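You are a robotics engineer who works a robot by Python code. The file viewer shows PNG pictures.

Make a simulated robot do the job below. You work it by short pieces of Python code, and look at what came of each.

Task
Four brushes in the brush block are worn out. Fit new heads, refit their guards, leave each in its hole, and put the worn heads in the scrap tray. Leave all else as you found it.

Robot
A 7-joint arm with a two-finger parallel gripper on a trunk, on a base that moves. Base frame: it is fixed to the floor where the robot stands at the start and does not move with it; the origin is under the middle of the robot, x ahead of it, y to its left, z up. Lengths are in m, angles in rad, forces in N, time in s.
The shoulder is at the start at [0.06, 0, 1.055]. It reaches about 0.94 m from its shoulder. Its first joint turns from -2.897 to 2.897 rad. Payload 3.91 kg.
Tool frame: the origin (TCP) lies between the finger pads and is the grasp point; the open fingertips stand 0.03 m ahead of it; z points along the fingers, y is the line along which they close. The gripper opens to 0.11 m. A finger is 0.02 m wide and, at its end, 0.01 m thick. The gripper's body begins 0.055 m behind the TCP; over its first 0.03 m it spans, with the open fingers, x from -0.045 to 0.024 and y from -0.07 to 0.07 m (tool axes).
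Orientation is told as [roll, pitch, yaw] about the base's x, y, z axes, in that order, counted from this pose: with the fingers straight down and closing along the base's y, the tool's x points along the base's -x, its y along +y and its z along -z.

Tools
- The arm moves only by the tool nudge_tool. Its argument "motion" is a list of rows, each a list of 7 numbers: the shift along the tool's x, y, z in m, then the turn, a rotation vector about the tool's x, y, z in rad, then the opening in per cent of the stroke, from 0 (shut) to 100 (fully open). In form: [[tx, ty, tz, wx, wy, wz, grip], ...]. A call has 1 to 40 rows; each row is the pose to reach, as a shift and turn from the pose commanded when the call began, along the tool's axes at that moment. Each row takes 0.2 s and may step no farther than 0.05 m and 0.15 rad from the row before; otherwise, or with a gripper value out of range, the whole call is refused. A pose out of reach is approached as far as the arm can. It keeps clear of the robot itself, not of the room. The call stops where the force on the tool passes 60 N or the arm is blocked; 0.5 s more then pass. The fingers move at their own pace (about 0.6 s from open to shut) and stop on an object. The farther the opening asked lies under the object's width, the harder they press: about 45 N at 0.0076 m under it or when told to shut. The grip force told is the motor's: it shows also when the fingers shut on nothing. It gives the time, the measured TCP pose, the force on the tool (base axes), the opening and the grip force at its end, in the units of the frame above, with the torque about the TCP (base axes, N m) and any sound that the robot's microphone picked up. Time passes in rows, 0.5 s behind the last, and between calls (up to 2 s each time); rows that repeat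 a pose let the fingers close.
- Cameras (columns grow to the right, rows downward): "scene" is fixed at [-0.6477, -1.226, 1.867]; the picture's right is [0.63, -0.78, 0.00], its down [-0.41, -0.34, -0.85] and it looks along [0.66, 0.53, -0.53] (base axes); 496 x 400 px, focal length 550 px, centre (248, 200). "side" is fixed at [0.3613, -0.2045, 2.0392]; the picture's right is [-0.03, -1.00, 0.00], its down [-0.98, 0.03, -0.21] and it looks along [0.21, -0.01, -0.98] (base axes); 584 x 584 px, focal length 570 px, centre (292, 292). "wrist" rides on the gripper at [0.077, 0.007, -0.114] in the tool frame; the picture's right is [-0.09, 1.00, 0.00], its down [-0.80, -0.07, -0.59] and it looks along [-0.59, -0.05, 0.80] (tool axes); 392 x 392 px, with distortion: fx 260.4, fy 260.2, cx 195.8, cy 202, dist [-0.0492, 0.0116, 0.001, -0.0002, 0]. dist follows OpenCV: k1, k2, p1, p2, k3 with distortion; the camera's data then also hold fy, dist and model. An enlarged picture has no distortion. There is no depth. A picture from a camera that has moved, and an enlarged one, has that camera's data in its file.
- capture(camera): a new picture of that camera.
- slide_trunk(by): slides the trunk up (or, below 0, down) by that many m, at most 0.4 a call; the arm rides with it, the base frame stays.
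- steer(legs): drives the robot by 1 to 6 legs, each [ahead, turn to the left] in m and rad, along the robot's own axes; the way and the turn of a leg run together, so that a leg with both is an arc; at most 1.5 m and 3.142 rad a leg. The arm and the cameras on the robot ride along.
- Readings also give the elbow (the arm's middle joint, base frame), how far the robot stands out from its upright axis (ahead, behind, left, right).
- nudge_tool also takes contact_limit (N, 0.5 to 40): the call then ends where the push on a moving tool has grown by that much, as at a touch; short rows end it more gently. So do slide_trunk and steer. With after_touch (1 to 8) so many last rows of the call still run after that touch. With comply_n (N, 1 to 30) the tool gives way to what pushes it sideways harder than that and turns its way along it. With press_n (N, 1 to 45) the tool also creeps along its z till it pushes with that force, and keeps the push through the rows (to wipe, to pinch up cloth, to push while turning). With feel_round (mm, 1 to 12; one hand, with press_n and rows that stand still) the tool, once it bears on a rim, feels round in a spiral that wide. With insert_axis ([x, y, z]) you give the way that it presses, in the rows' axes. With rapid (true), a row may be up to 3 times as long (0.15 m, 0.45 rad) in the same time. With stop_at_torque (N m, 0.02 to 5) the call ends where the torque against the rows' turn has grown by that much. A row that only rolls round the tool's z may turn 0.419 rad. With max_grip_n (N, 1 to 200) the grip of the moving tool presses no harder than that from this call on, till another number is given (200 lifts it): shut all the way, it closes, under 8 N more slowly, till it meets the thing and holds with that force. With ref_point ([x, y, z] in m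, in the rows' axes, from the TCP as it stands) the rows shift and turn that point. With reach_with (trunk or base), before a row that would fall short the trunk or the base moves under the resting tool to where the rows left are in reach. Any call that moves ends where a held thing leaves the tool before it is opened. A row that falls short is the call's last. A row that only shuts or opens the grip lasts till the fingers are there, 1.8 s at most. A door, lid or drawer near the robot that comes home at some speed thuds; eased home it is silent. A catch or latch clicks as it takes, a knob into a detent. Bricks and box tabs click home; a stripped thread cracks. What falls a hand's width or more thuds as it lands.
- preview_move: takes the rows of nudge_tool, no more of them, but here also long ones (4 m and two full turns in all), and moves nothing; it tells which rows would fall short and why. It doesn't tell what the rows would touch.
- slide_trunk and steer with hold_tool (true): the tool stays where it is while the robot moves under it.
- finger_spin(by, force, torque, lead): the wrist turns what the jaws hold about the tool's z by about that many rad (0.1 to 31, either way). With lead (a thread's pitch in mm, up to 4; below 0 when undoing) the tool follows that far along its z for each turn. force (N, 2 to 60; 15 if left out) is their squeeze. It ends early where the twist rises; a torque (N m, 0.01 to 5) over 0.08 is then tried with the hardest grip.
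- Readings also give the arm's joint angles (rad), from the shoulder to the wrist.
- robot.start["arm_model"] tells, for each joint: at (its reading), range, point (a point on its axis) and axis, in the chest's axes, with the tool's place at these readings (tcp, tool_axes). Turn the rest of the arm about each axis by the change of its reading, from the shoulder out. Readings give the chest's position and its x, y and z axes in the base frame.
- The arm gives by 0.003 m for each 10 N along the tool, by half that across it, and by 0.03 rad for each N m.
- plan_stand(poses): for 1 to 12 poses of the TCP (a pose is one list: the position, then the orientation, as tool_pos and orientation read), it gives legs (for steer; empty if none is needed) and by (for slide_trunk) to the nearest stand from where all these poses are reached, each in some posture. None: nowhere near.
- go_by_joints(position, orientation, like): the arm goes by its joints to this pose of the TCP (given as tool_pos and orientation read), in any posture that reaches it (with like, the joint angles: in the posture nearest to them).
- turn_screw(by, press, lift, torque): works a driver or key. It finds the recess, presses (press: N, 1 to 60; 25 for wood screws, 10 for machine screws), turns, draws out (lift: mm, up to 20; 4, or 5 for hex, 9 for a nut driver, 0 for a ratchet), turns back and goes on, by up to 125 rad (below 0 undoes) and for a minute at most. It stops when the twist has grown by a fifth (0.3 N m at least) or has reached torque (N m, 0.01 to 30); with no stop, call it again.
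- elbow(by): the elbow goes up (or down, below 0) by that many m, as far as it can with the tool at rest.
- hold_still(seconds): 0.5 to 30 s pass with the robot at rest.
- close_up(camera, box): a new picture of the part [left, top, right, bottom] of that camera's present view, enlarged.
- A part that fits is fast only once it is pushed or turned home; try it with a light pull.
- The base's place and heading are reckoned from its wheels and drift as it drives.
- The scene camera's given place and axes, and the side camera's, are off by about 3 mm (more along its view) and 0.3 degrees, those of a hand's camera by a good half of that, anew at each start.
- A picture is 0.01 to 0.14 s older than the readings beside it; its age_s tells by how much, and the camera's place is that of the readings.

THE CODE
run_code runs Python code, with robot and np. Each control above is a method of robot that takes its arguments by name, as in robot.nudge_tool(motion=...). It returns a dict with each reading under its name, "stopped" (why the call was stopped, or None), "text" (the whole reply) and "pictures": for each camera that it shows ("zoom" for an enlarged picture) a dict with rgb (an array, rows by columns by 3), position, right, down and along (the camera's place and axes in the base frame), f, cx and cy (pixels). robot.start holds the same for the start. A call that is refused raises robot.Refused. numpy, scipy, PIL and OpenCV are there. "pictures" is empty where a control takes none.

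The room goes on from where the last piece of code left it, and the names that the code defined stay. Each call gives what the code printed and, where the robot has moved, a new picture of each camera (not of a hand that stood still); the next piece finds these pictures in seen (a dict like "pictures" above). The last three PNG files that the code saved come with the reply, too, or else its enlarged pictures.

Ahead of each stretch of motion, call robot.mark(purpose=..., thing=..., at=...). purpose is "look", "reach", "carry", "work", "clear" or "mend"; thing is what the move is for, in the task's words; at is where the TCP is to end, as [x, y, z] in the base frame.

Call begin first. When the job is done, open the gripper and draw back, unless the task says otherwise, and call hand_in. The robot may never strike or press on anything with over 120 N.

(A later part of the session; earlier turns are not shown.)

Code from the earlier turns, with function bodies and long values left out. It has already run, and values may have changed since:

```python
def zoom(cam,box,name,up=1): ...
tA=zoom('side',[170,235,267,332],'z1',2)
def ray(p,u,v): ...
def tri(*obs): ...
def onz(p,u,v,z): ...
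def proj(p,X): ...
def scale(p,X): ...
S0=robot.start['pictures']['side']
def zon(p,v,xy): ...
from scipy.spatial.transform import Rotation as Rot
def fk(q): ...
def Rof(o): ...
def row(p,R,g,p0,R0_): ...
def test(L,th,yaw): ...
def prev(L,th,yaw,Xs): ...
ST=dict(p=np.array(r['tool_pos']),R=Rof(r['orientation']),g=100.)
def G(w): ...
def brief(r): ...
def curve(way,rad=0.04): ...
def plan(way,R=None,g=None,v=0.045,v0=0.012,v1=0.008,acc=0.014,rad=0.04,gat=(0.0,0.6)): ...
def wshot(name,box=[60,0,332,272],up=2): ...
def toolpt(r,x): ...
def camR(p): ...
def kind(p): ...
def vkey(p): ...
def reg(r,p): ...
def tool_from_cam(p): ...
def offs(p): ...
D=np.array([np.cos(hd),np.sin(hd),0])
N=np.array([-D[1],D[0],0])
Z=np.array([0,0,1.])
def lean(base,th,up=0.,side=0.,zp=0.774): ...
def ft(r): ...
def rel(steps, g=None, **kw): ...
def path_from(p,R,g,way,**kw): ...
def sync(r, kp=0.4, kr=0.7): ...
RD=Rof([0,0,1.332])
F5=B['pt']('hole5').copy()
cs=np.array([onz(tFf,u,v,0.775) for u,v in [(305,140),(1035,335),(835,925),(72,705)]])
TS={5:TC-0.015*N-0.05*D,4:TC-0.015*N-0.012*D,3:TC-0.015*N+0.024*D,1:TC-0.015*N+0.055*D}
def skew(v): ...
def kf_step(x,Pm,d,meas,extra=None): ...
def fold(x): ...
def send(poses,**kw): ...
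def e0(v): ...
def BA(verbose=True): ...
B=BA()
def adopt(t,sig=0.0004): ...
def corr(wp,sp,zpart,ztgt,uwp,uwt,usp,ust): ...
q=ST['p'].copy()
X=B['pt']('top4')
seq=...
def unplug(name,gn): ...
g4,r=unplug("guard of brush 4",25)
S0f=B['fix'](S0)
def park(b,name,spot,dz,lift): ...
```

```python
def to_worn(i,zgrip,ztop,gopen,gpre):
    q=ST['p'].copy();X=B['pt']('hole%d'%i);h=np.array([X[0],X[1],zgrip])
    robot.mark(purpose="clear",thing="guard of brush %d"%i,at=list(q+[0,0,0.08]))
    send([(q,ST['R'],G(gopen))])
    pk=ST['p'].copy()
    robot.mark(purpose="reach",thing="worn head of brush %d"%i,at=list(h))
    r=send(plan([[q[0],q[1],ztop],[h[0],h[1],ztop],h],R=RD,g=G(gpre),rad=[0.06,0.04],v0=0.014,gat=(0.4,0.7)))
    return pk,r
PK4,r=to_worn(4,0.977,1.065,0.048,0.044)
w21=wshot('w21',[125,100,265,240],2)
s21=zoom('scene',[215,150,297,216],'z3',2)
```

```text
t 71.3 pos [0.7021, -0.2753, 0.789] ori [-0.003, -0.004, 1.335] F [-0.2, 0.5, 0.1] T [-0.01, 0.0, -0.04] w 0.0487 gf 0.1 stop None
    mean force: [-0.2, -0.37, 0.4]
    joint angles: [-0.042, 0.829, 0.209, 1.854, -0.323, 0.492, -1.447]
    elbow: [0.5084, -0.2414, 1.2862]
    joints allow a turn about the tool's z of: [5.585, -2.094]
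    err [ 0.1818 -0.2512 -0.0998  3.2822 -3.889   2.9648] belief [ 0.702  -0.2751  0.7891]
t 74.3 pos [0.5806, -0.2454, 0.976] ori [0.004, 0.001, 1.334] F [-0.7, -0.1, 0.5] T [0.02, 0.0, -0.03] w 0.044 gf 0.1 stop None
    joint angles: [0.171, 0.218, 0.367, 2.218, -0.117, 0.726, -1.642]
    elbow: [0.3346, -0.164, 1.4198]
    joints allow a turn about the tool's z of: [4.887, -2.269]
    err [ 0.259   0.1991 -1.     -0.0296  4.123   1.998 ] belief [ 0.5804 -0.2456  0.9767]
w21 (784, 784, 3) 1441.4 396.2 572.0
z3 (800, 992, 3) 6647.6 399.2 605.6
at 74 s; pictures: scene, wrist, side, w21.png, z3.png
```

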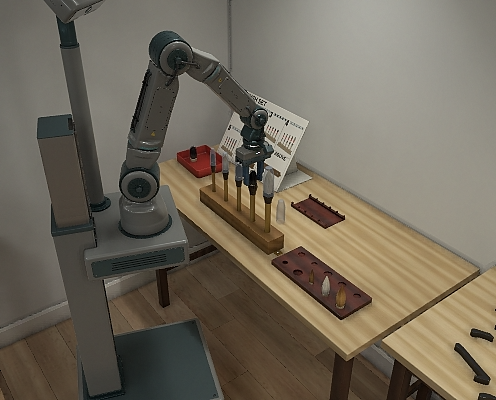

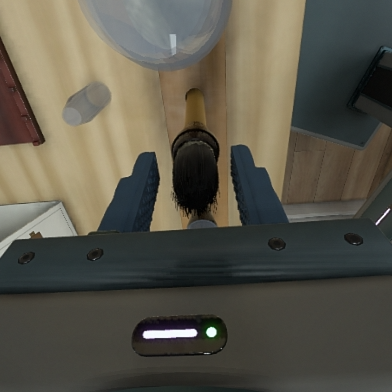

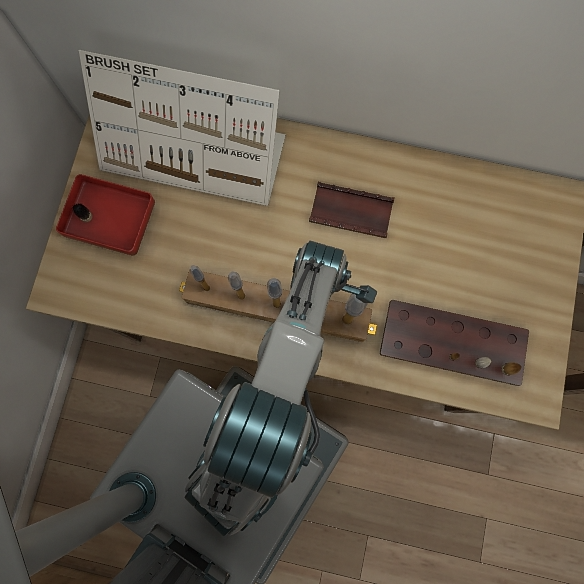

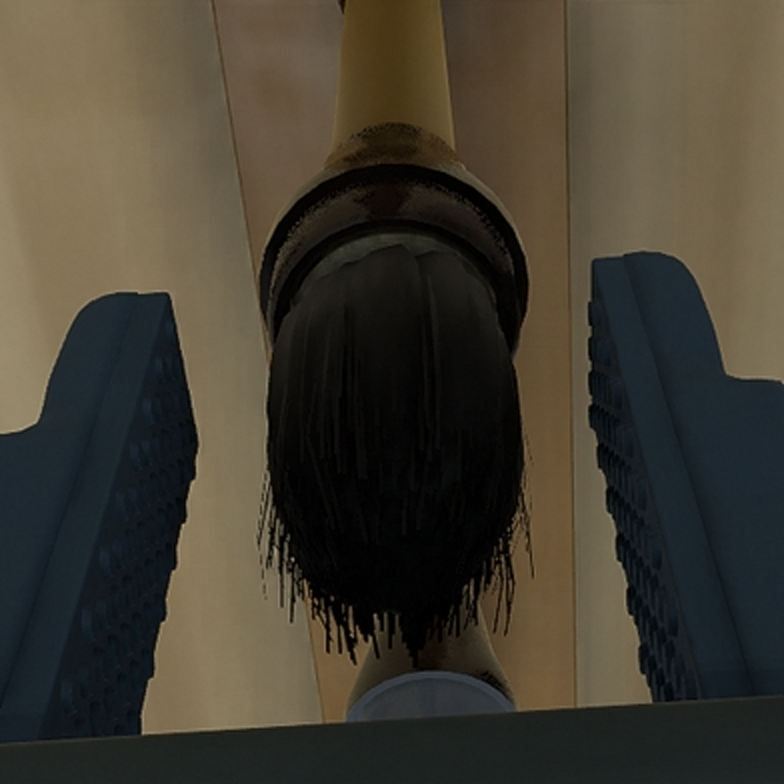

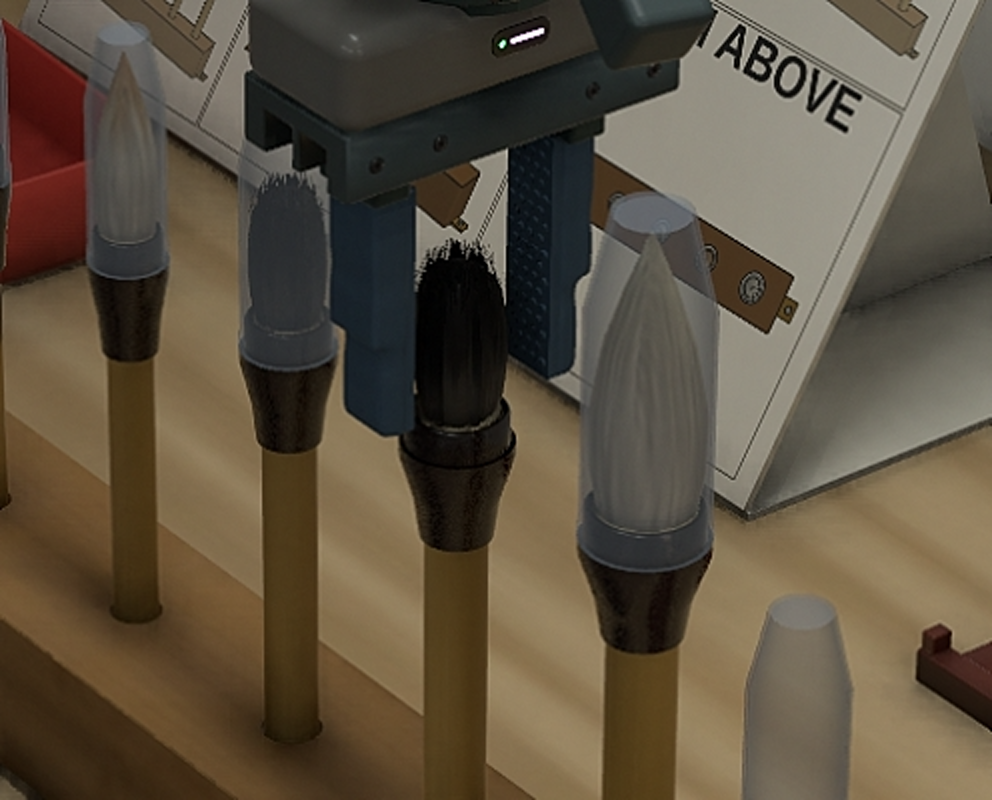

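```python
h4,r=unplug("worn head of brush 4",30)
s22=zoom('scene',[215,150,297,216],'z3',2)
```

```text
t 75.6 pos [0.5807, -0.246, 0.9776] ori [0.003, 0.001, 1.334] F [-0.9, -0.9, 1.6] T [0.0, -0.05, -0.02] w 0.0231 gf 26.6 stop None
    mean force: [0.16, 0.19, 0.17]
    joint angles: [0.171, 0.216, 0.367, 2.218, -0.117, 0.728, -1.644]
    elbow: [0.3348, -0.1616, 1.4196]
    joints allow a turn about the tool's z of: [4.887, -2.269]
    err [ 0.3167 -0.4335  0.9374 -0.2652  3.1511  1.9985] belief [ 0.5804 -0.2456  0.9767]
t 77.2 pos [0.5919, -0.2489, 0.9803] ori [0.058, 0.002, 1.333] F [-3.9, 1.4, -6.1] T [0.06, 0.2, 0.03] w 0.0231 gf 26.7 stop None
    joint angles: [0.15, 0.262, 0.363, 2.143, -0.138, 0.817, -1.618]
    elbow: [0.3475, -0.1701, 1.4125]
    joints allow a turn about the tool's z of: [4.887, -2.269]
    err [-0.7692 -0.3494 -1.9869 -0.5008  6.2961  0.9932] belief [ 0.5927 -0.2486  0.9823]
F(N,D,Z) -4.120248252857409 -0.43994810469584733 -6.1 T about lean axis 0.20851089710453177 tilt 0.05796652791511902
z3 (800, 992, 3) 6647.6 399.2 605.6
at 77 s; pictures: scene, wrist, side, z3.png
```

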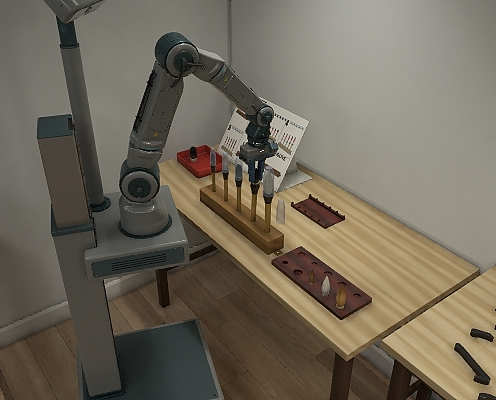

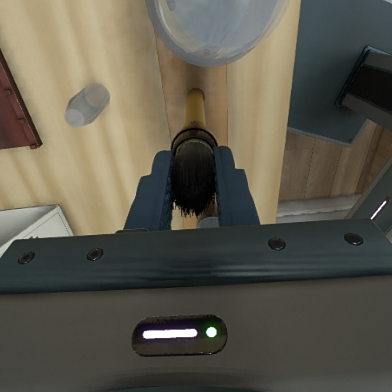

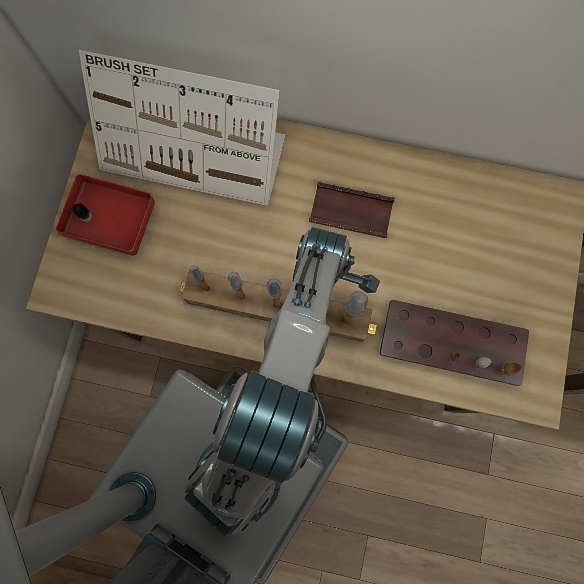

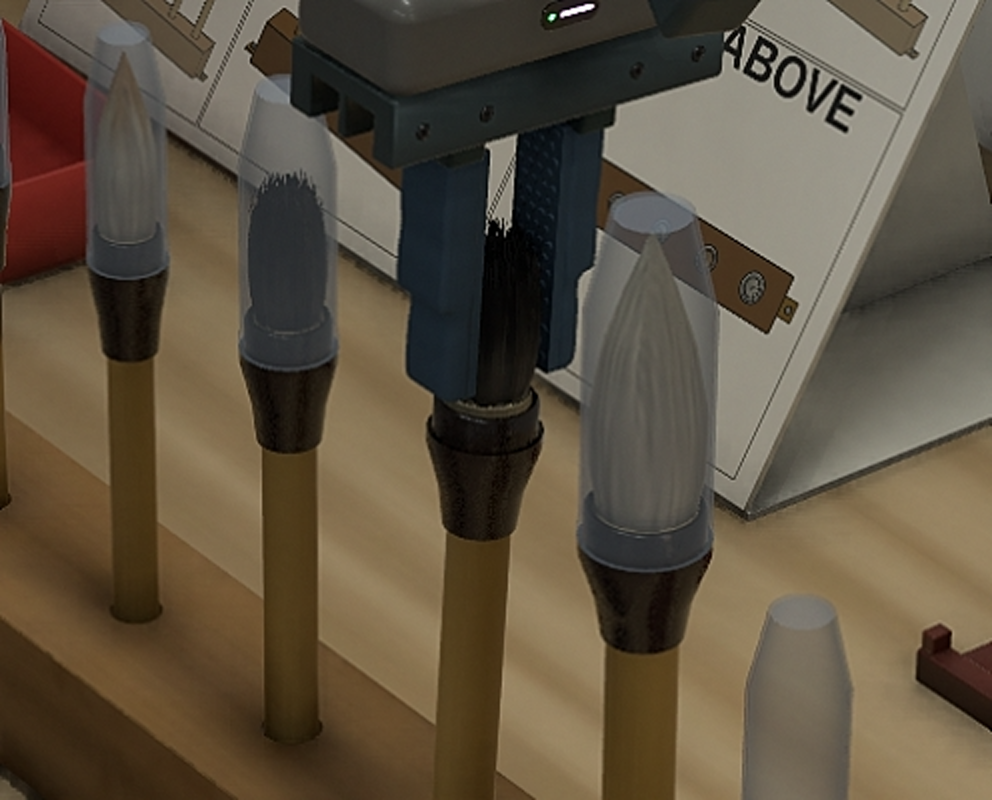

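```python
r=send([lean(h4,0.052,u,s)+(0.,) for u,s in [(0.0073,0.0019),(0.0085,0.002)]],contact_limit=15);ft(r)
s22=zoom('scene',[215,150,297,216],'z3',2)
```

```text
t 78.1 pos [0.5922, -0.2493, 0.9834] ori [0.058, 0.002, 1.333] F [-3.1, 0.8, -2.1] T [0.04, 0.13, -0.02] w 0.0231 gf 26.8 stop None
    joint angles: [0.152, 0.257, 0.363, 2.138, -0.134, 0.827, -1.62]
    elbow: [0.3477, -0.1707, 1.4143]
    joints allow a turn about the tool's z of: [4.887, -2.443]
    err [-0.7895 -0.6716 -1.3732 -0.5008  6.2961  0.9932] belief [ 0.593  -0.2486  0.9848]
F(N,D,Z) -3.201235649852959 -0.04571995308946453 -2.1 T about lean axis 0.1357681081584632 tilt 0.05796652791511902
z3 (800, 992, 3) 6647.6 399.2 605.6
at 78 s; pictures: scene, wrist, side, z3.png
```

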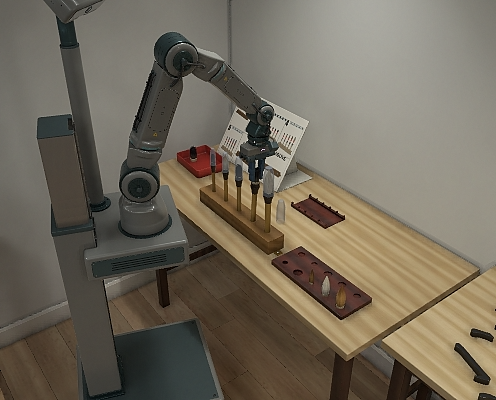

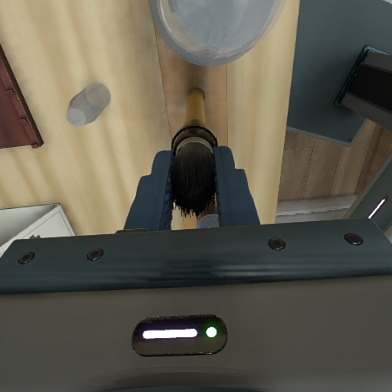

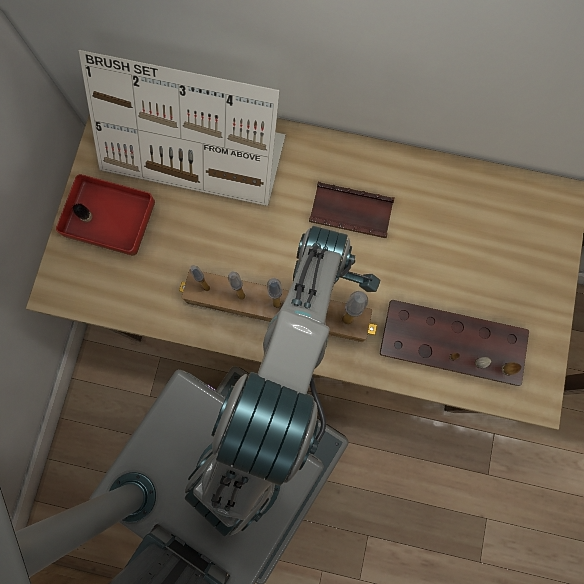

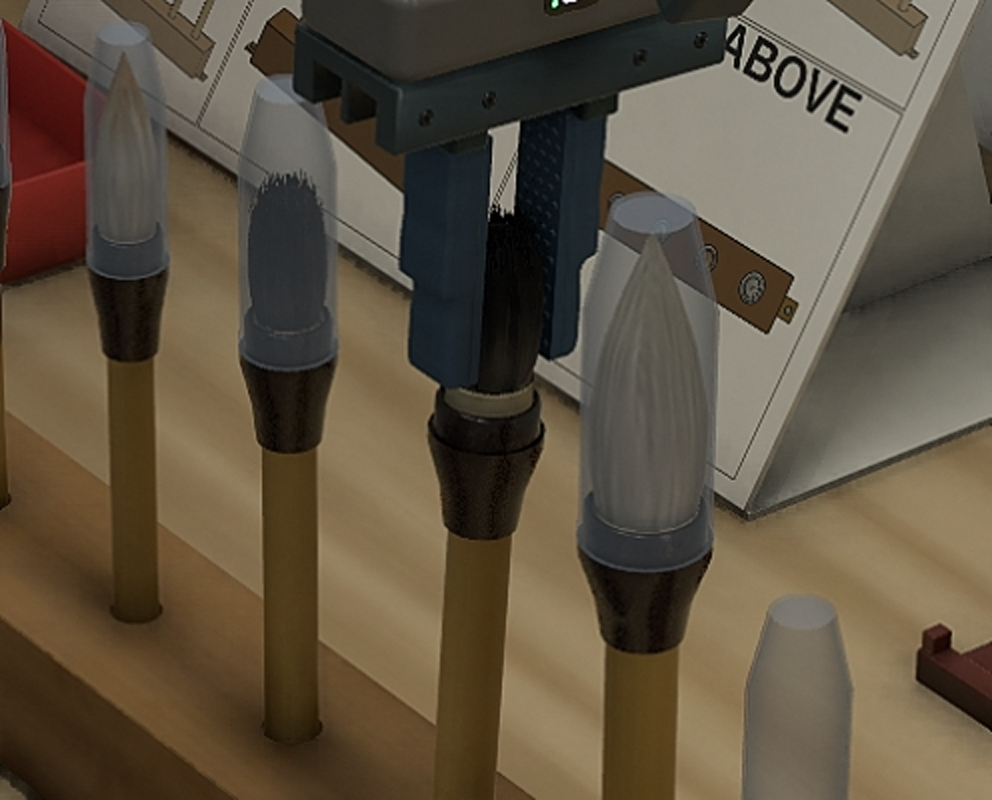

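```python
def scrap(h,i,u0,zt,lift,zdown):
    t=np.array([TS[i][0],TS[i][1],zdown])
    robot.mark(purpose="carry",thing="worn head of brush %d"%i,at=list(t))
    ps=[lean(h,th,u,s)+(0.,) for th,u,s in [(0.035,u0,0),(0.012,u0,0),(0,u0+0.001,0),(0,u0+0.009,0)]]
    mid=F5-0.37*D+0.06*N
    way=[h+[0,0,lift]]+([[mid[0],mid[1],zt]] if i>1 else [])+[[t[0],t[1],0.93],t]
    ps+=path_from(ps[-1][0],RD,0.,way,v0=0.016,v1=0.005,rad=[0.04,0.1,0.06][:len(way)-1])
    return send(ps)
r=scrap(h4,4,0.008,1.06,0.11,0.795)
s23=zoom('scene',[215,160,297,226],'z3',2)
w23=wshot('w23',[85,20,305,240],2)
t23=zoom('side',[265,250,362,347],'z1',2)
```

```text
t 83.4 pos [0.8142, 0.251, 0.7964] ori [0.002, 0.008, 1.334] F [0.3, 1.0, 3.1] T [-0.27, 0.1, -0.01] w 0.0231 gf 27.0 stop None
    joint angles: [-0.925, 1.197, 0.428, 1.035, -0.482, 1.005, -0.55]
    elbow: [0.5814, 0.0462, 1.1636]
    joints allow a turn about the tool's z of: [4.189, -2.618]
    err [-0.2511  1.0562  1.4    -7.3038  3.8282  1.992 ] belief [0.8145 0.2499 0.795 ]
z3 (800, 992, 3) 6647.6 399.2 484.6
w23 (784, 784, 3) 899.6 394.4 650.4
z1 (1168, 1168, 3) 6867.2 325.2 505.8
at 83 s; pictures: scene, wrist, side, z3.png, w23.png, z1.png
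```

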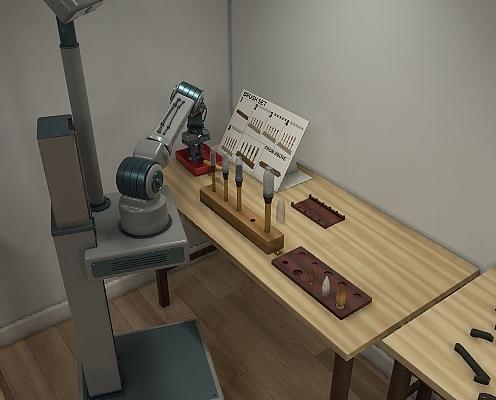

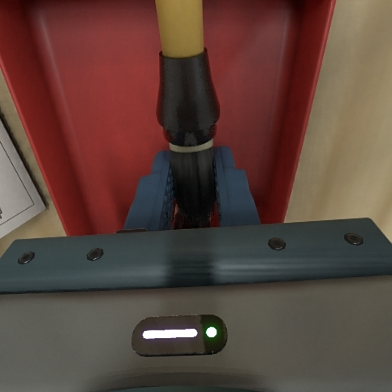

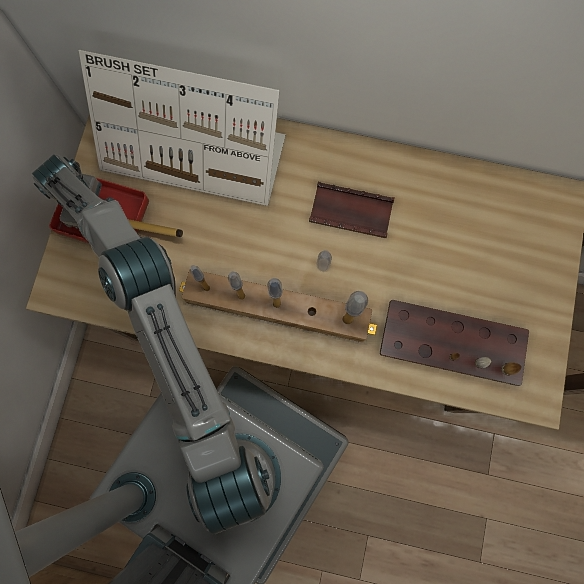

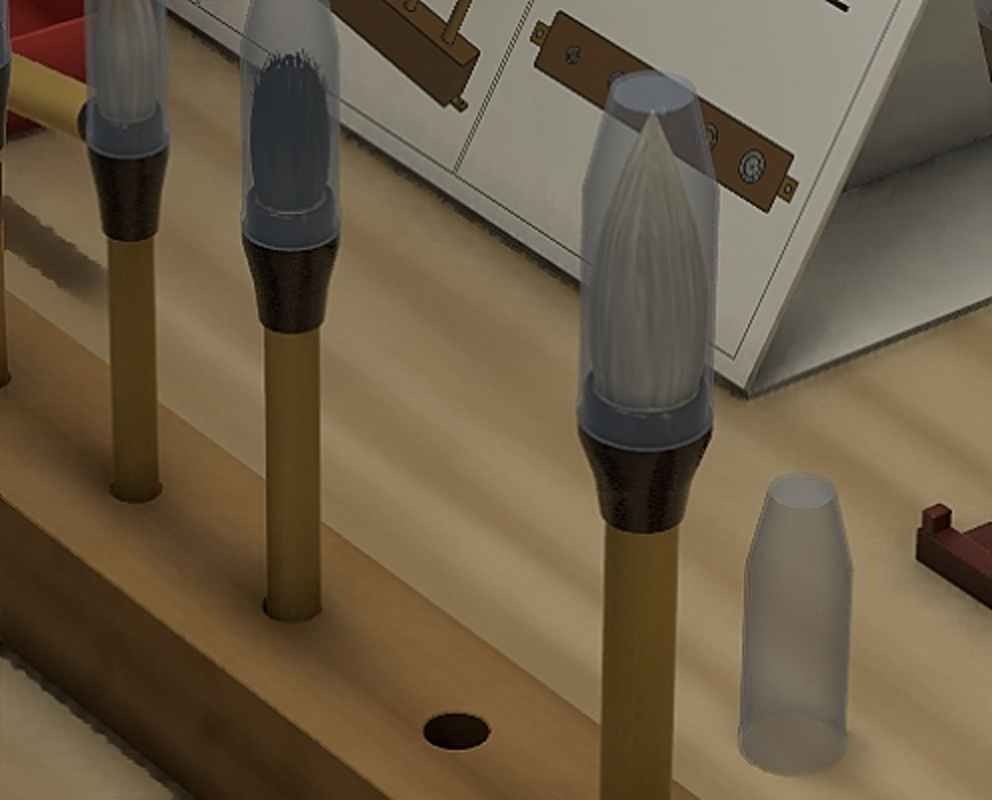

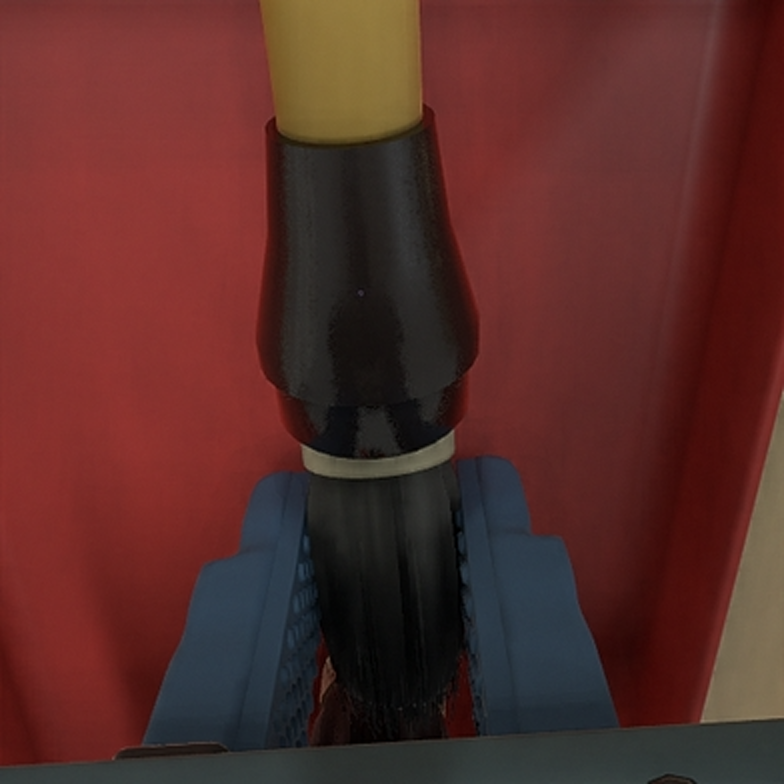

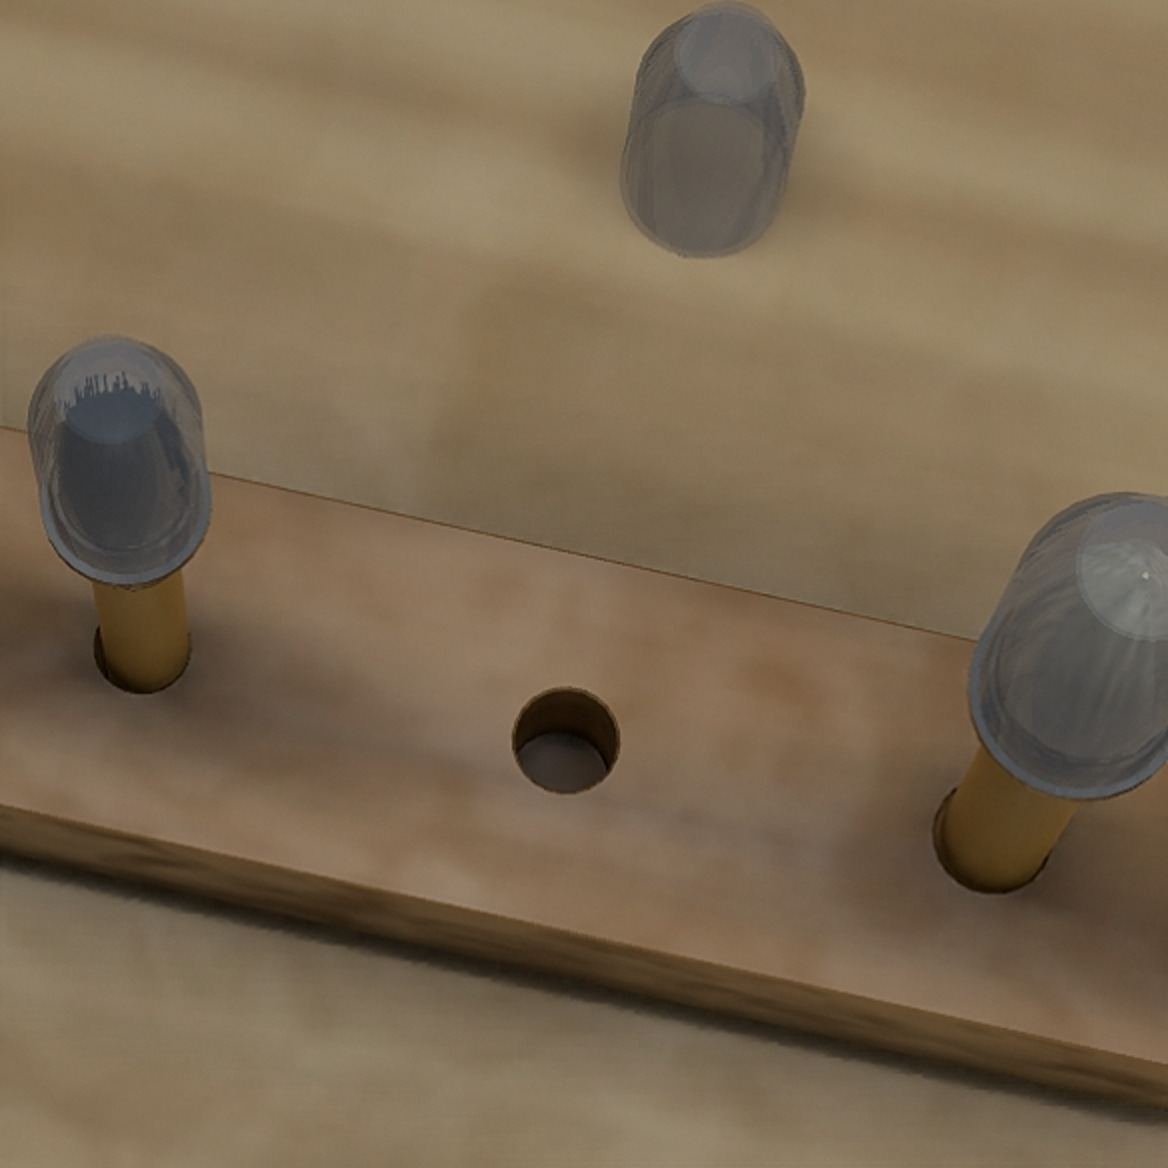

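```python
t24=zoom('side',[40,140,200,300],'z1',2)
s24=zoom('scene',[160,120,242,186],'z2',2)
w24=wshot('w24',[0,0,392,392],3)
```

```text
z1 (1168, 1168, 3) 4163.2 1839.6 1109.6
z2 (800, 992, 3) 6647.6 1064.6 968.6
w24 (1176, 1176, 3) 745.5 586.5 608.0999999999999
at 83 s; pictures: z1.png, z2.png, w24.png
```

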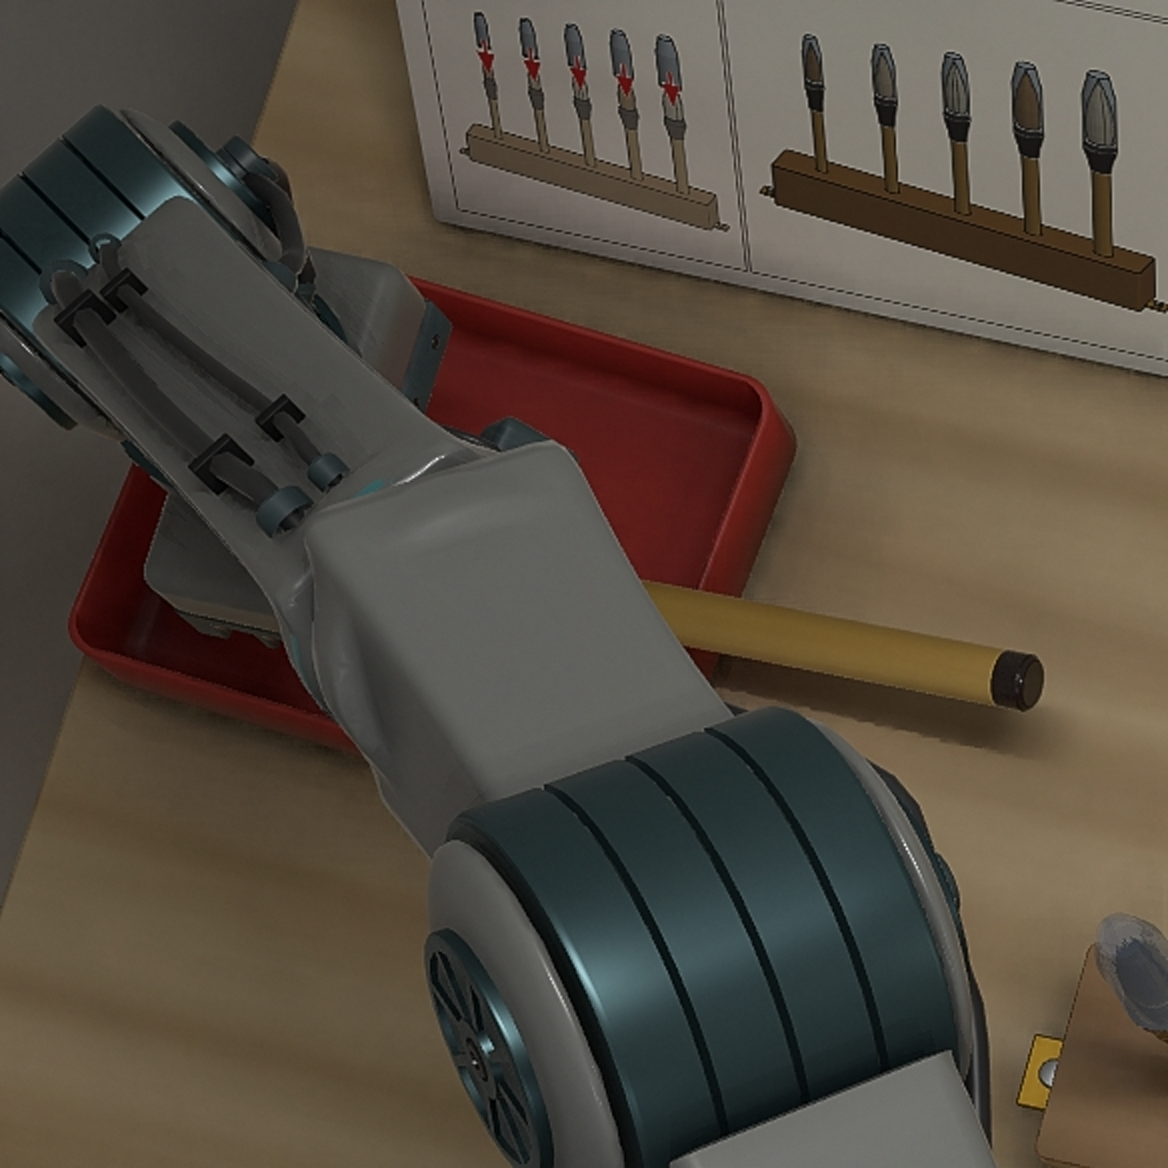

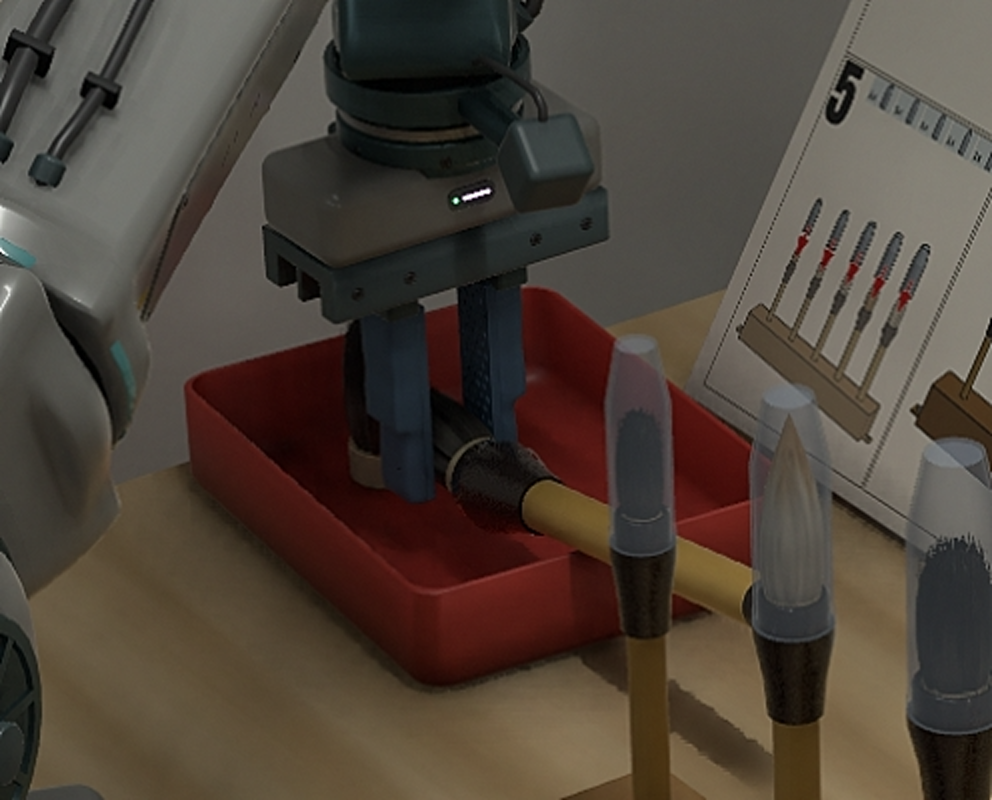

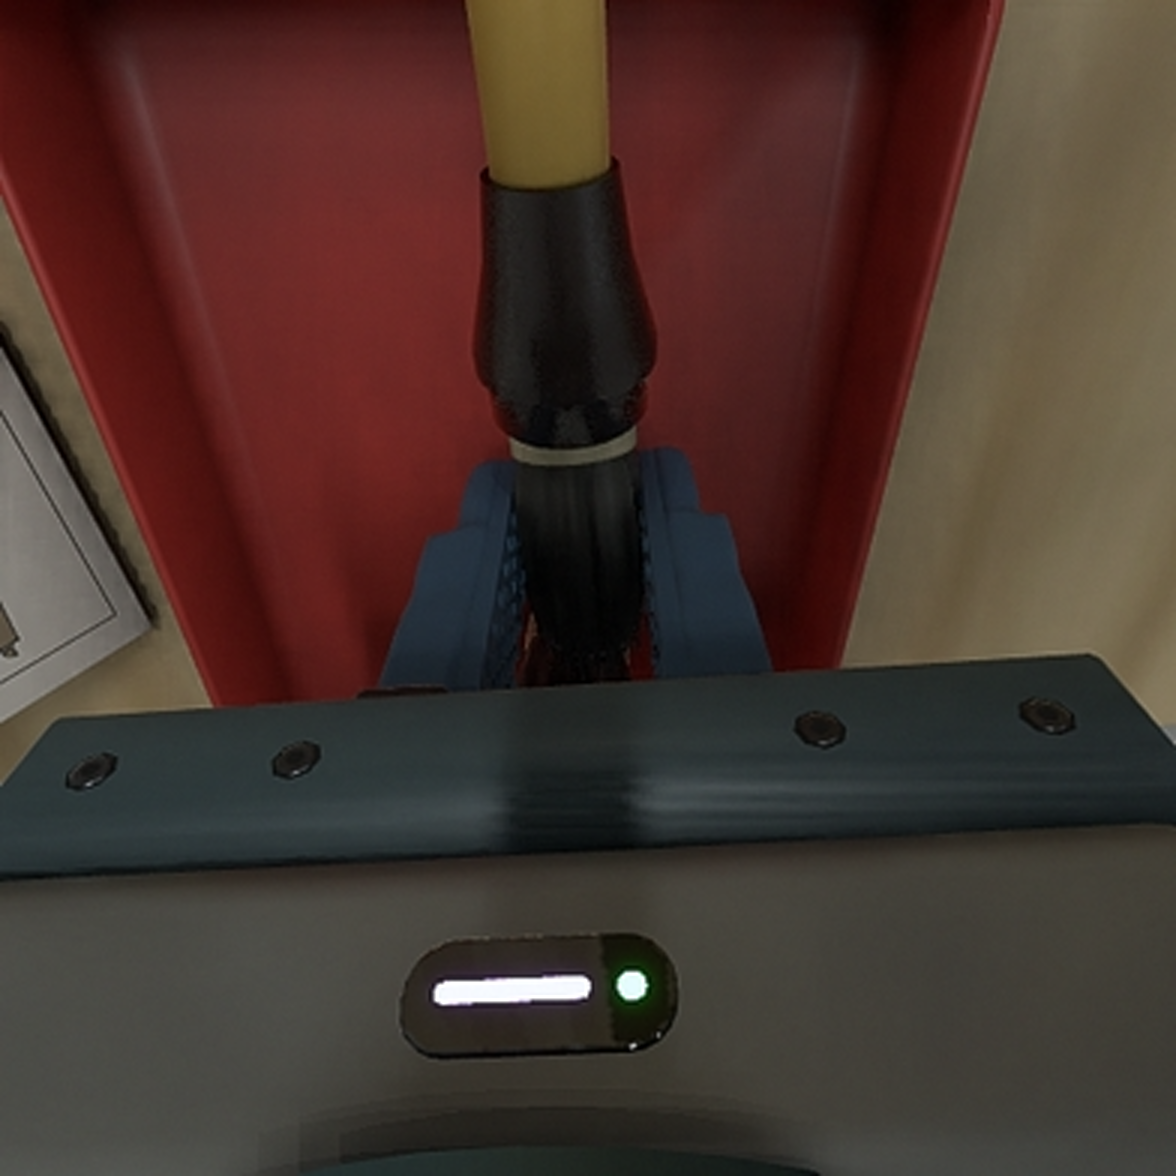

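```python
reg(r,w24)
t,R=B['tool'](w24);print('tool',t)
fs,ft24,fw=B['fix'](s24),B['fix'](t24),B['fix'](w24)
fe=tri((fs,540,503),(fw,551,168));print('ferrule narrow end',fe,R.T@(fe[0]-t))
pl=tri((fs,470,466),(fw,574,437));print('plug',pl,R.T@(pl[0]-t))
for z in (0.775,0.785,0.795):
    e=onz(ft24,1022,680,z);print('end',e,R.T@(e-t),proj(fs,e), proj(fs,onz(ft24,1003,676,z)))
for z in (0.78,0.785,0.79): print('mid',onz(ft24,700,617,z),proj(fs,onz(ft24,700,617,z)))
# hole depth
f23=B['fix'](t23);H4=B['pt']('hole4')
print(H4,proj(f23,H4),[ (z,proj(f23,[H4[0]+0.0098,H4[1],z])) for z in (0.7946,0.76,0.755,0.75,0.745)])
# tray corners now
for n,(u,v) in dict(b=(772,385),d=(62,640)).items(): print(n,onz(ft24,u,v,0.775))
print(cs)
# block left end face
fA=B['fix'](tA);H1=B['pt']('hole1')
for u,v in ((228,430),(147,740),(385,437),(300,795)):
    e=onz(fA,u,v,H1[2]);print('block',(e-H1)@D,(e-H1)@N)
```

```text
tool [0.8141 0.2507 0.7967]
ferrule narrow end (array([0.7977, 0.1891, 0.7846]), [0.0002, 0.0002]) [0.0636 0.0014 0.0127]
plug (array([0.8087, 0.2325, 0.7795]), [0.0007, 0.0007]) [0.0188 0.0009 0.0174]
end [0.7729 0.0555 0.775 ] [ 0.1993 -0.0059  0.0235] [784.092  679.5279] [773.2538 672.0181]
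end [0.7696 0.0534 0.785 ] [ 0.2021 -0.0032  0.0135] [781.5166 658.8194] [770.7269 651.3792]
end [0.7664 0.0514 0.795 ] [ 0.2049 -0.0005  0.0035] [778.921  637.9482] [768.18   630.5779]
mid [0.7938 0.1572 0.78  ] [601.2719 547.6209]
mid [0.7921 0.1558 0.785 ] [600.377 537.806]
mid [0.7904 0.1544 0.79  ] [599.4785 527.9514]
[ 0.5803 -0.2456  0.7946] [565.7813 740.7765] [(0.7946, array([564.5924, 688.3282])), (0.76, array([558.9234, 721.3101])), (0.755, array([558.1285, 725.9346])), (0.75, array([557.3396, 730.5246])), (0.745, array([556.5565, 735.0804]))]
b [0.8737 0.1387 0.775 ]
d [0.7912 0.3617 0.775 ]
[[0.923  0.3009 0.775 ]
 [0.8711 0.1255 0.775 ]
 [0.7274 0.1663 0.775 ]
 [0.7832 0.3463 0.775 ]]
block -0.04991430269973204 0.029648638845437784
block -0.0493217046552316 -0.03082005549998727
block -0.020940167964913787 0.034815437402415675
block -0.01903299804518999 -0.034601897802463095
at 83 s; pictures: none, as the robot has not moved
```

```python
FACE=H1-0.050*D;FACE[2]=0
CP=np.array([0,0,0.0195]);LB=0.208;RB=0.0088
def Rt(t): return Rot.from_rotvec(t*np.cross(D,-Z)).as_matrix()@RD   # tool x turns from D toward -Z
def pose_end(s,n,z,e,t):
    end=FACE-s*D+n*N+z*Z;c=end-LB*(np.cos(e)*D-np.sin(e)*Z);R=Rt(t)
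    return c-R@CP,R
e_now=np.radians(-6.5);T0=np.radians(42)
q=ST['p'].copy();c=q+RD@CP;end=c+LB*(np.cos(e_now)*D-np.sin(e_now)*Z)
s0,n0,z0=-(end-FACE)@D,(end-FACE)@N,end[2];print(s0,n0,z0)
st1=[(q+[0,0,d],RD,0.) for d in (0.006,0.018,0.035)]
K=np.array([0.03,0.1,0.2,0.33,0.47,0.61,0.74,0.85,0.93,0.98,1.0])
for k in K:
    z=z0+0.048+(0.764-z0-0.048)*k**2.0
    st1.append(pose_end(s0+(0.014-s0)*k,n0*(1-k),z,e_now+T0*k,T0*k)+(0.,))
st2=[]
for k in np.linspace(0,1,15)[1:]:
    e=e_now+T0+(np.pi/2-e_now-T0)*k;t=T0*max(0,1-k/0.8)
    st2.append(pose_end(RB*np.sin(e)+(0.004 if k<0.1 else 0),0,0.764+0.012*k,e,t)+(0.,))
def show(ps):
    pp=ST['p']
    for p,R,g in ps:
        cam=p+R@np.array([0.085,0.007,-0.125]);print(np.array([-(p-FACE)@D,(p-FACE)@N,p[2]]),'cam',np.array([-(cam-FACE)@D,(cam-FACE)@N,cam[2]]),'step',round(np.linalg.norm(p-pp),3));pp=p
show(st1+st2)
print(robot.preview_move(motion=[[float(a) for a in row(p,R,g,ST['p'],ST['R'])] for p,R,g in st1+st2])['text'])
```

```text
0.04006972794392628 0.1102570273008629 0.7990462684637247
[0.2467 0.1103 0.801 ] cam [0.1617 0.1032 0.926 ] step 0.006
[0.2467 0.1103 0.813 ] cam [0.1617 0.1032 0.938 ] step 0.012
[0.2467 0.1103 0.83  ] cam [0.1617 0.1032 0.955 ] step 0.017
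[0.246  0.1069 0.8475] cam [0.1583 0.0999 0.9706] step 0.018
[0.2439 0.0992 0.8573] cam [0.1499 0.0922 0.9758] step 0.013
[0.2399 0.0882 0.8699] cam [0.1375 0.0812 0.9812] step 0.017
[0.2331 0.0739 0.8836] cam [0.1206 0.0668 0.9846] step 0.021
[0.2237 0.0584 0.8947] cam [0.1015 0.0514 0.9836] step 0.021
[0.2123 0.043  0.9019] cam [0.0816 0.036  0.9778] step 0.021
[0.1999 0.0287 0.9048] cam [0.0625 0.0216 0.968 ] step 0.019
[0.1881 0.0165 0.9044] cam [0.0461 0.0095 0.9563] step 0.017
[0.1788 0.0077 0.9023] cam [0.0341 0.0007 0.9458] step 0.013
[0.1728 0.0022 0.9003] cam [ 0.0265 -0.0048  0.9384] step 0.008
[0.1703 0.     0.8993] cam [ 0.0235 -0.007   0.9353] step 0.003
[ 0.1583 -0.      0.9122] cam [ 0.0141 -0.007   0.9577] step 0.018
[0.1464 0.     0.9244] cam [ 0.0056 -0.007   0.9793] step 0.017
[ 0.1379 -0.      0.9359] cam [ 0.0009 -0.007   0.9999] step 0.014
[0.1287 0.     0.9466] cam [-0.0038 -0.007   1.0194] step 0.014
[0.1189 0.     0.9565] cam [-0.0085 -0.007   1.0378] step 0.014
[ 0.1086 -0.      0.9655] cam [-0.0133 -0.007   1.055 ] step 0.014
[0.0978 0.     0.9737] cam [-0.018  -0.007   1.0709] step 0.014
[0.0865 0.     0.9809] cam [-0.0226 -0.007   1.0855] step 0.013
[ 0.0748 -0.      0.9871] cam [-0.0272 -0.007   1.0986] step 0.013
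[0.0628 0.     0.9924] cam [-0.0318 -0.007   1.1103] step 0.013
[ 0.0505 -0.      0.9966] cam [-0.0362 -0.007   1.1205] step 0.013
[ 0.0369 -0.      0.9999] cam [-0.0481 -0.007   1.1249] step 0.014
[0.0229 0.     1.0022] cam [-0.0621 -0.007   1.1272] step 0.014
[ 0.0088 -0.      1.0035] cam [-0.0762 -0.007   1.1285] step 0.014
every row is in reach
at 83 s; pictures: scene, wrist, side
```

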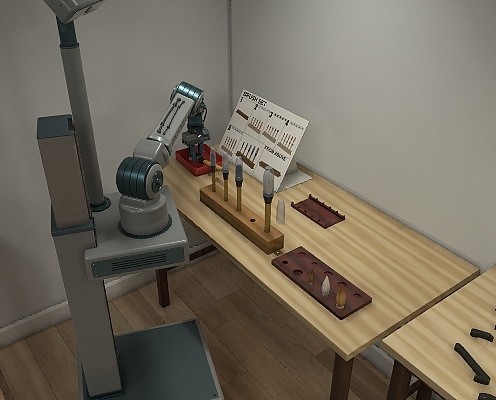

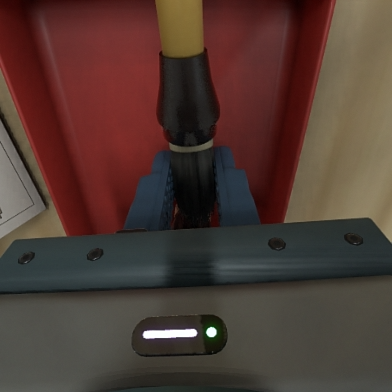

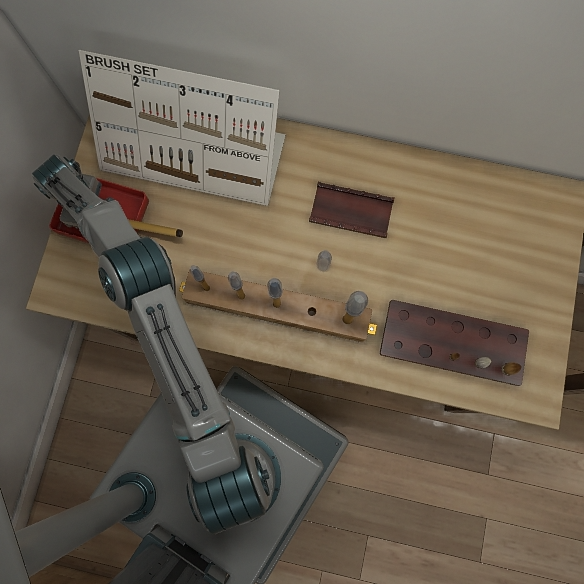

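```python
robot.mark(purpose="mend",thing="brush 4",at=list(st2[-1][0]))
r=send(st1[:3]+[(q+[0,0,0.048],RD,0.)])
w25=wshot('w25',[0,0,392,392],3);reg(r,w25)
t25=zoom('side',[90,170,210,290],'z1',2)
s25=zoom('scene',[170,120,252,186],'z2',2)
```

```text
t 84.5 pos [0.8149, 0.2492, 0.8433] ori [0.002, -0.003, 1.335] F [-0.1, -0.7, -0.4] T [0.06, -0.05, -0.02] w 0.0231 gf 27.1 stop None
    joint angles: [-0.908, 1.114, 0.447, 1.072, -0.461, 1.049, -0.559]
    elbow: [0.5721, 0.0379, 1.1933]
    joints allow a turn about the tool's z of: [4.189, -2.618]
    err [ 0.4489 -0.7438  0.3     3.3861  1.2387  3.003 ] belief [0.8146 0.2498 0.8431]
w25 (1176, 1176, 3) 745.5 586.5 608.0999999999999
z1 (1168, 1168, 3) 5551.0 1966.2 1187.4
z2 (800, 992, 3) 6647.6 943.6 968.6
at 85 s; pictures: scene, wrist, side, w25.png, z1.png, z2.png
```

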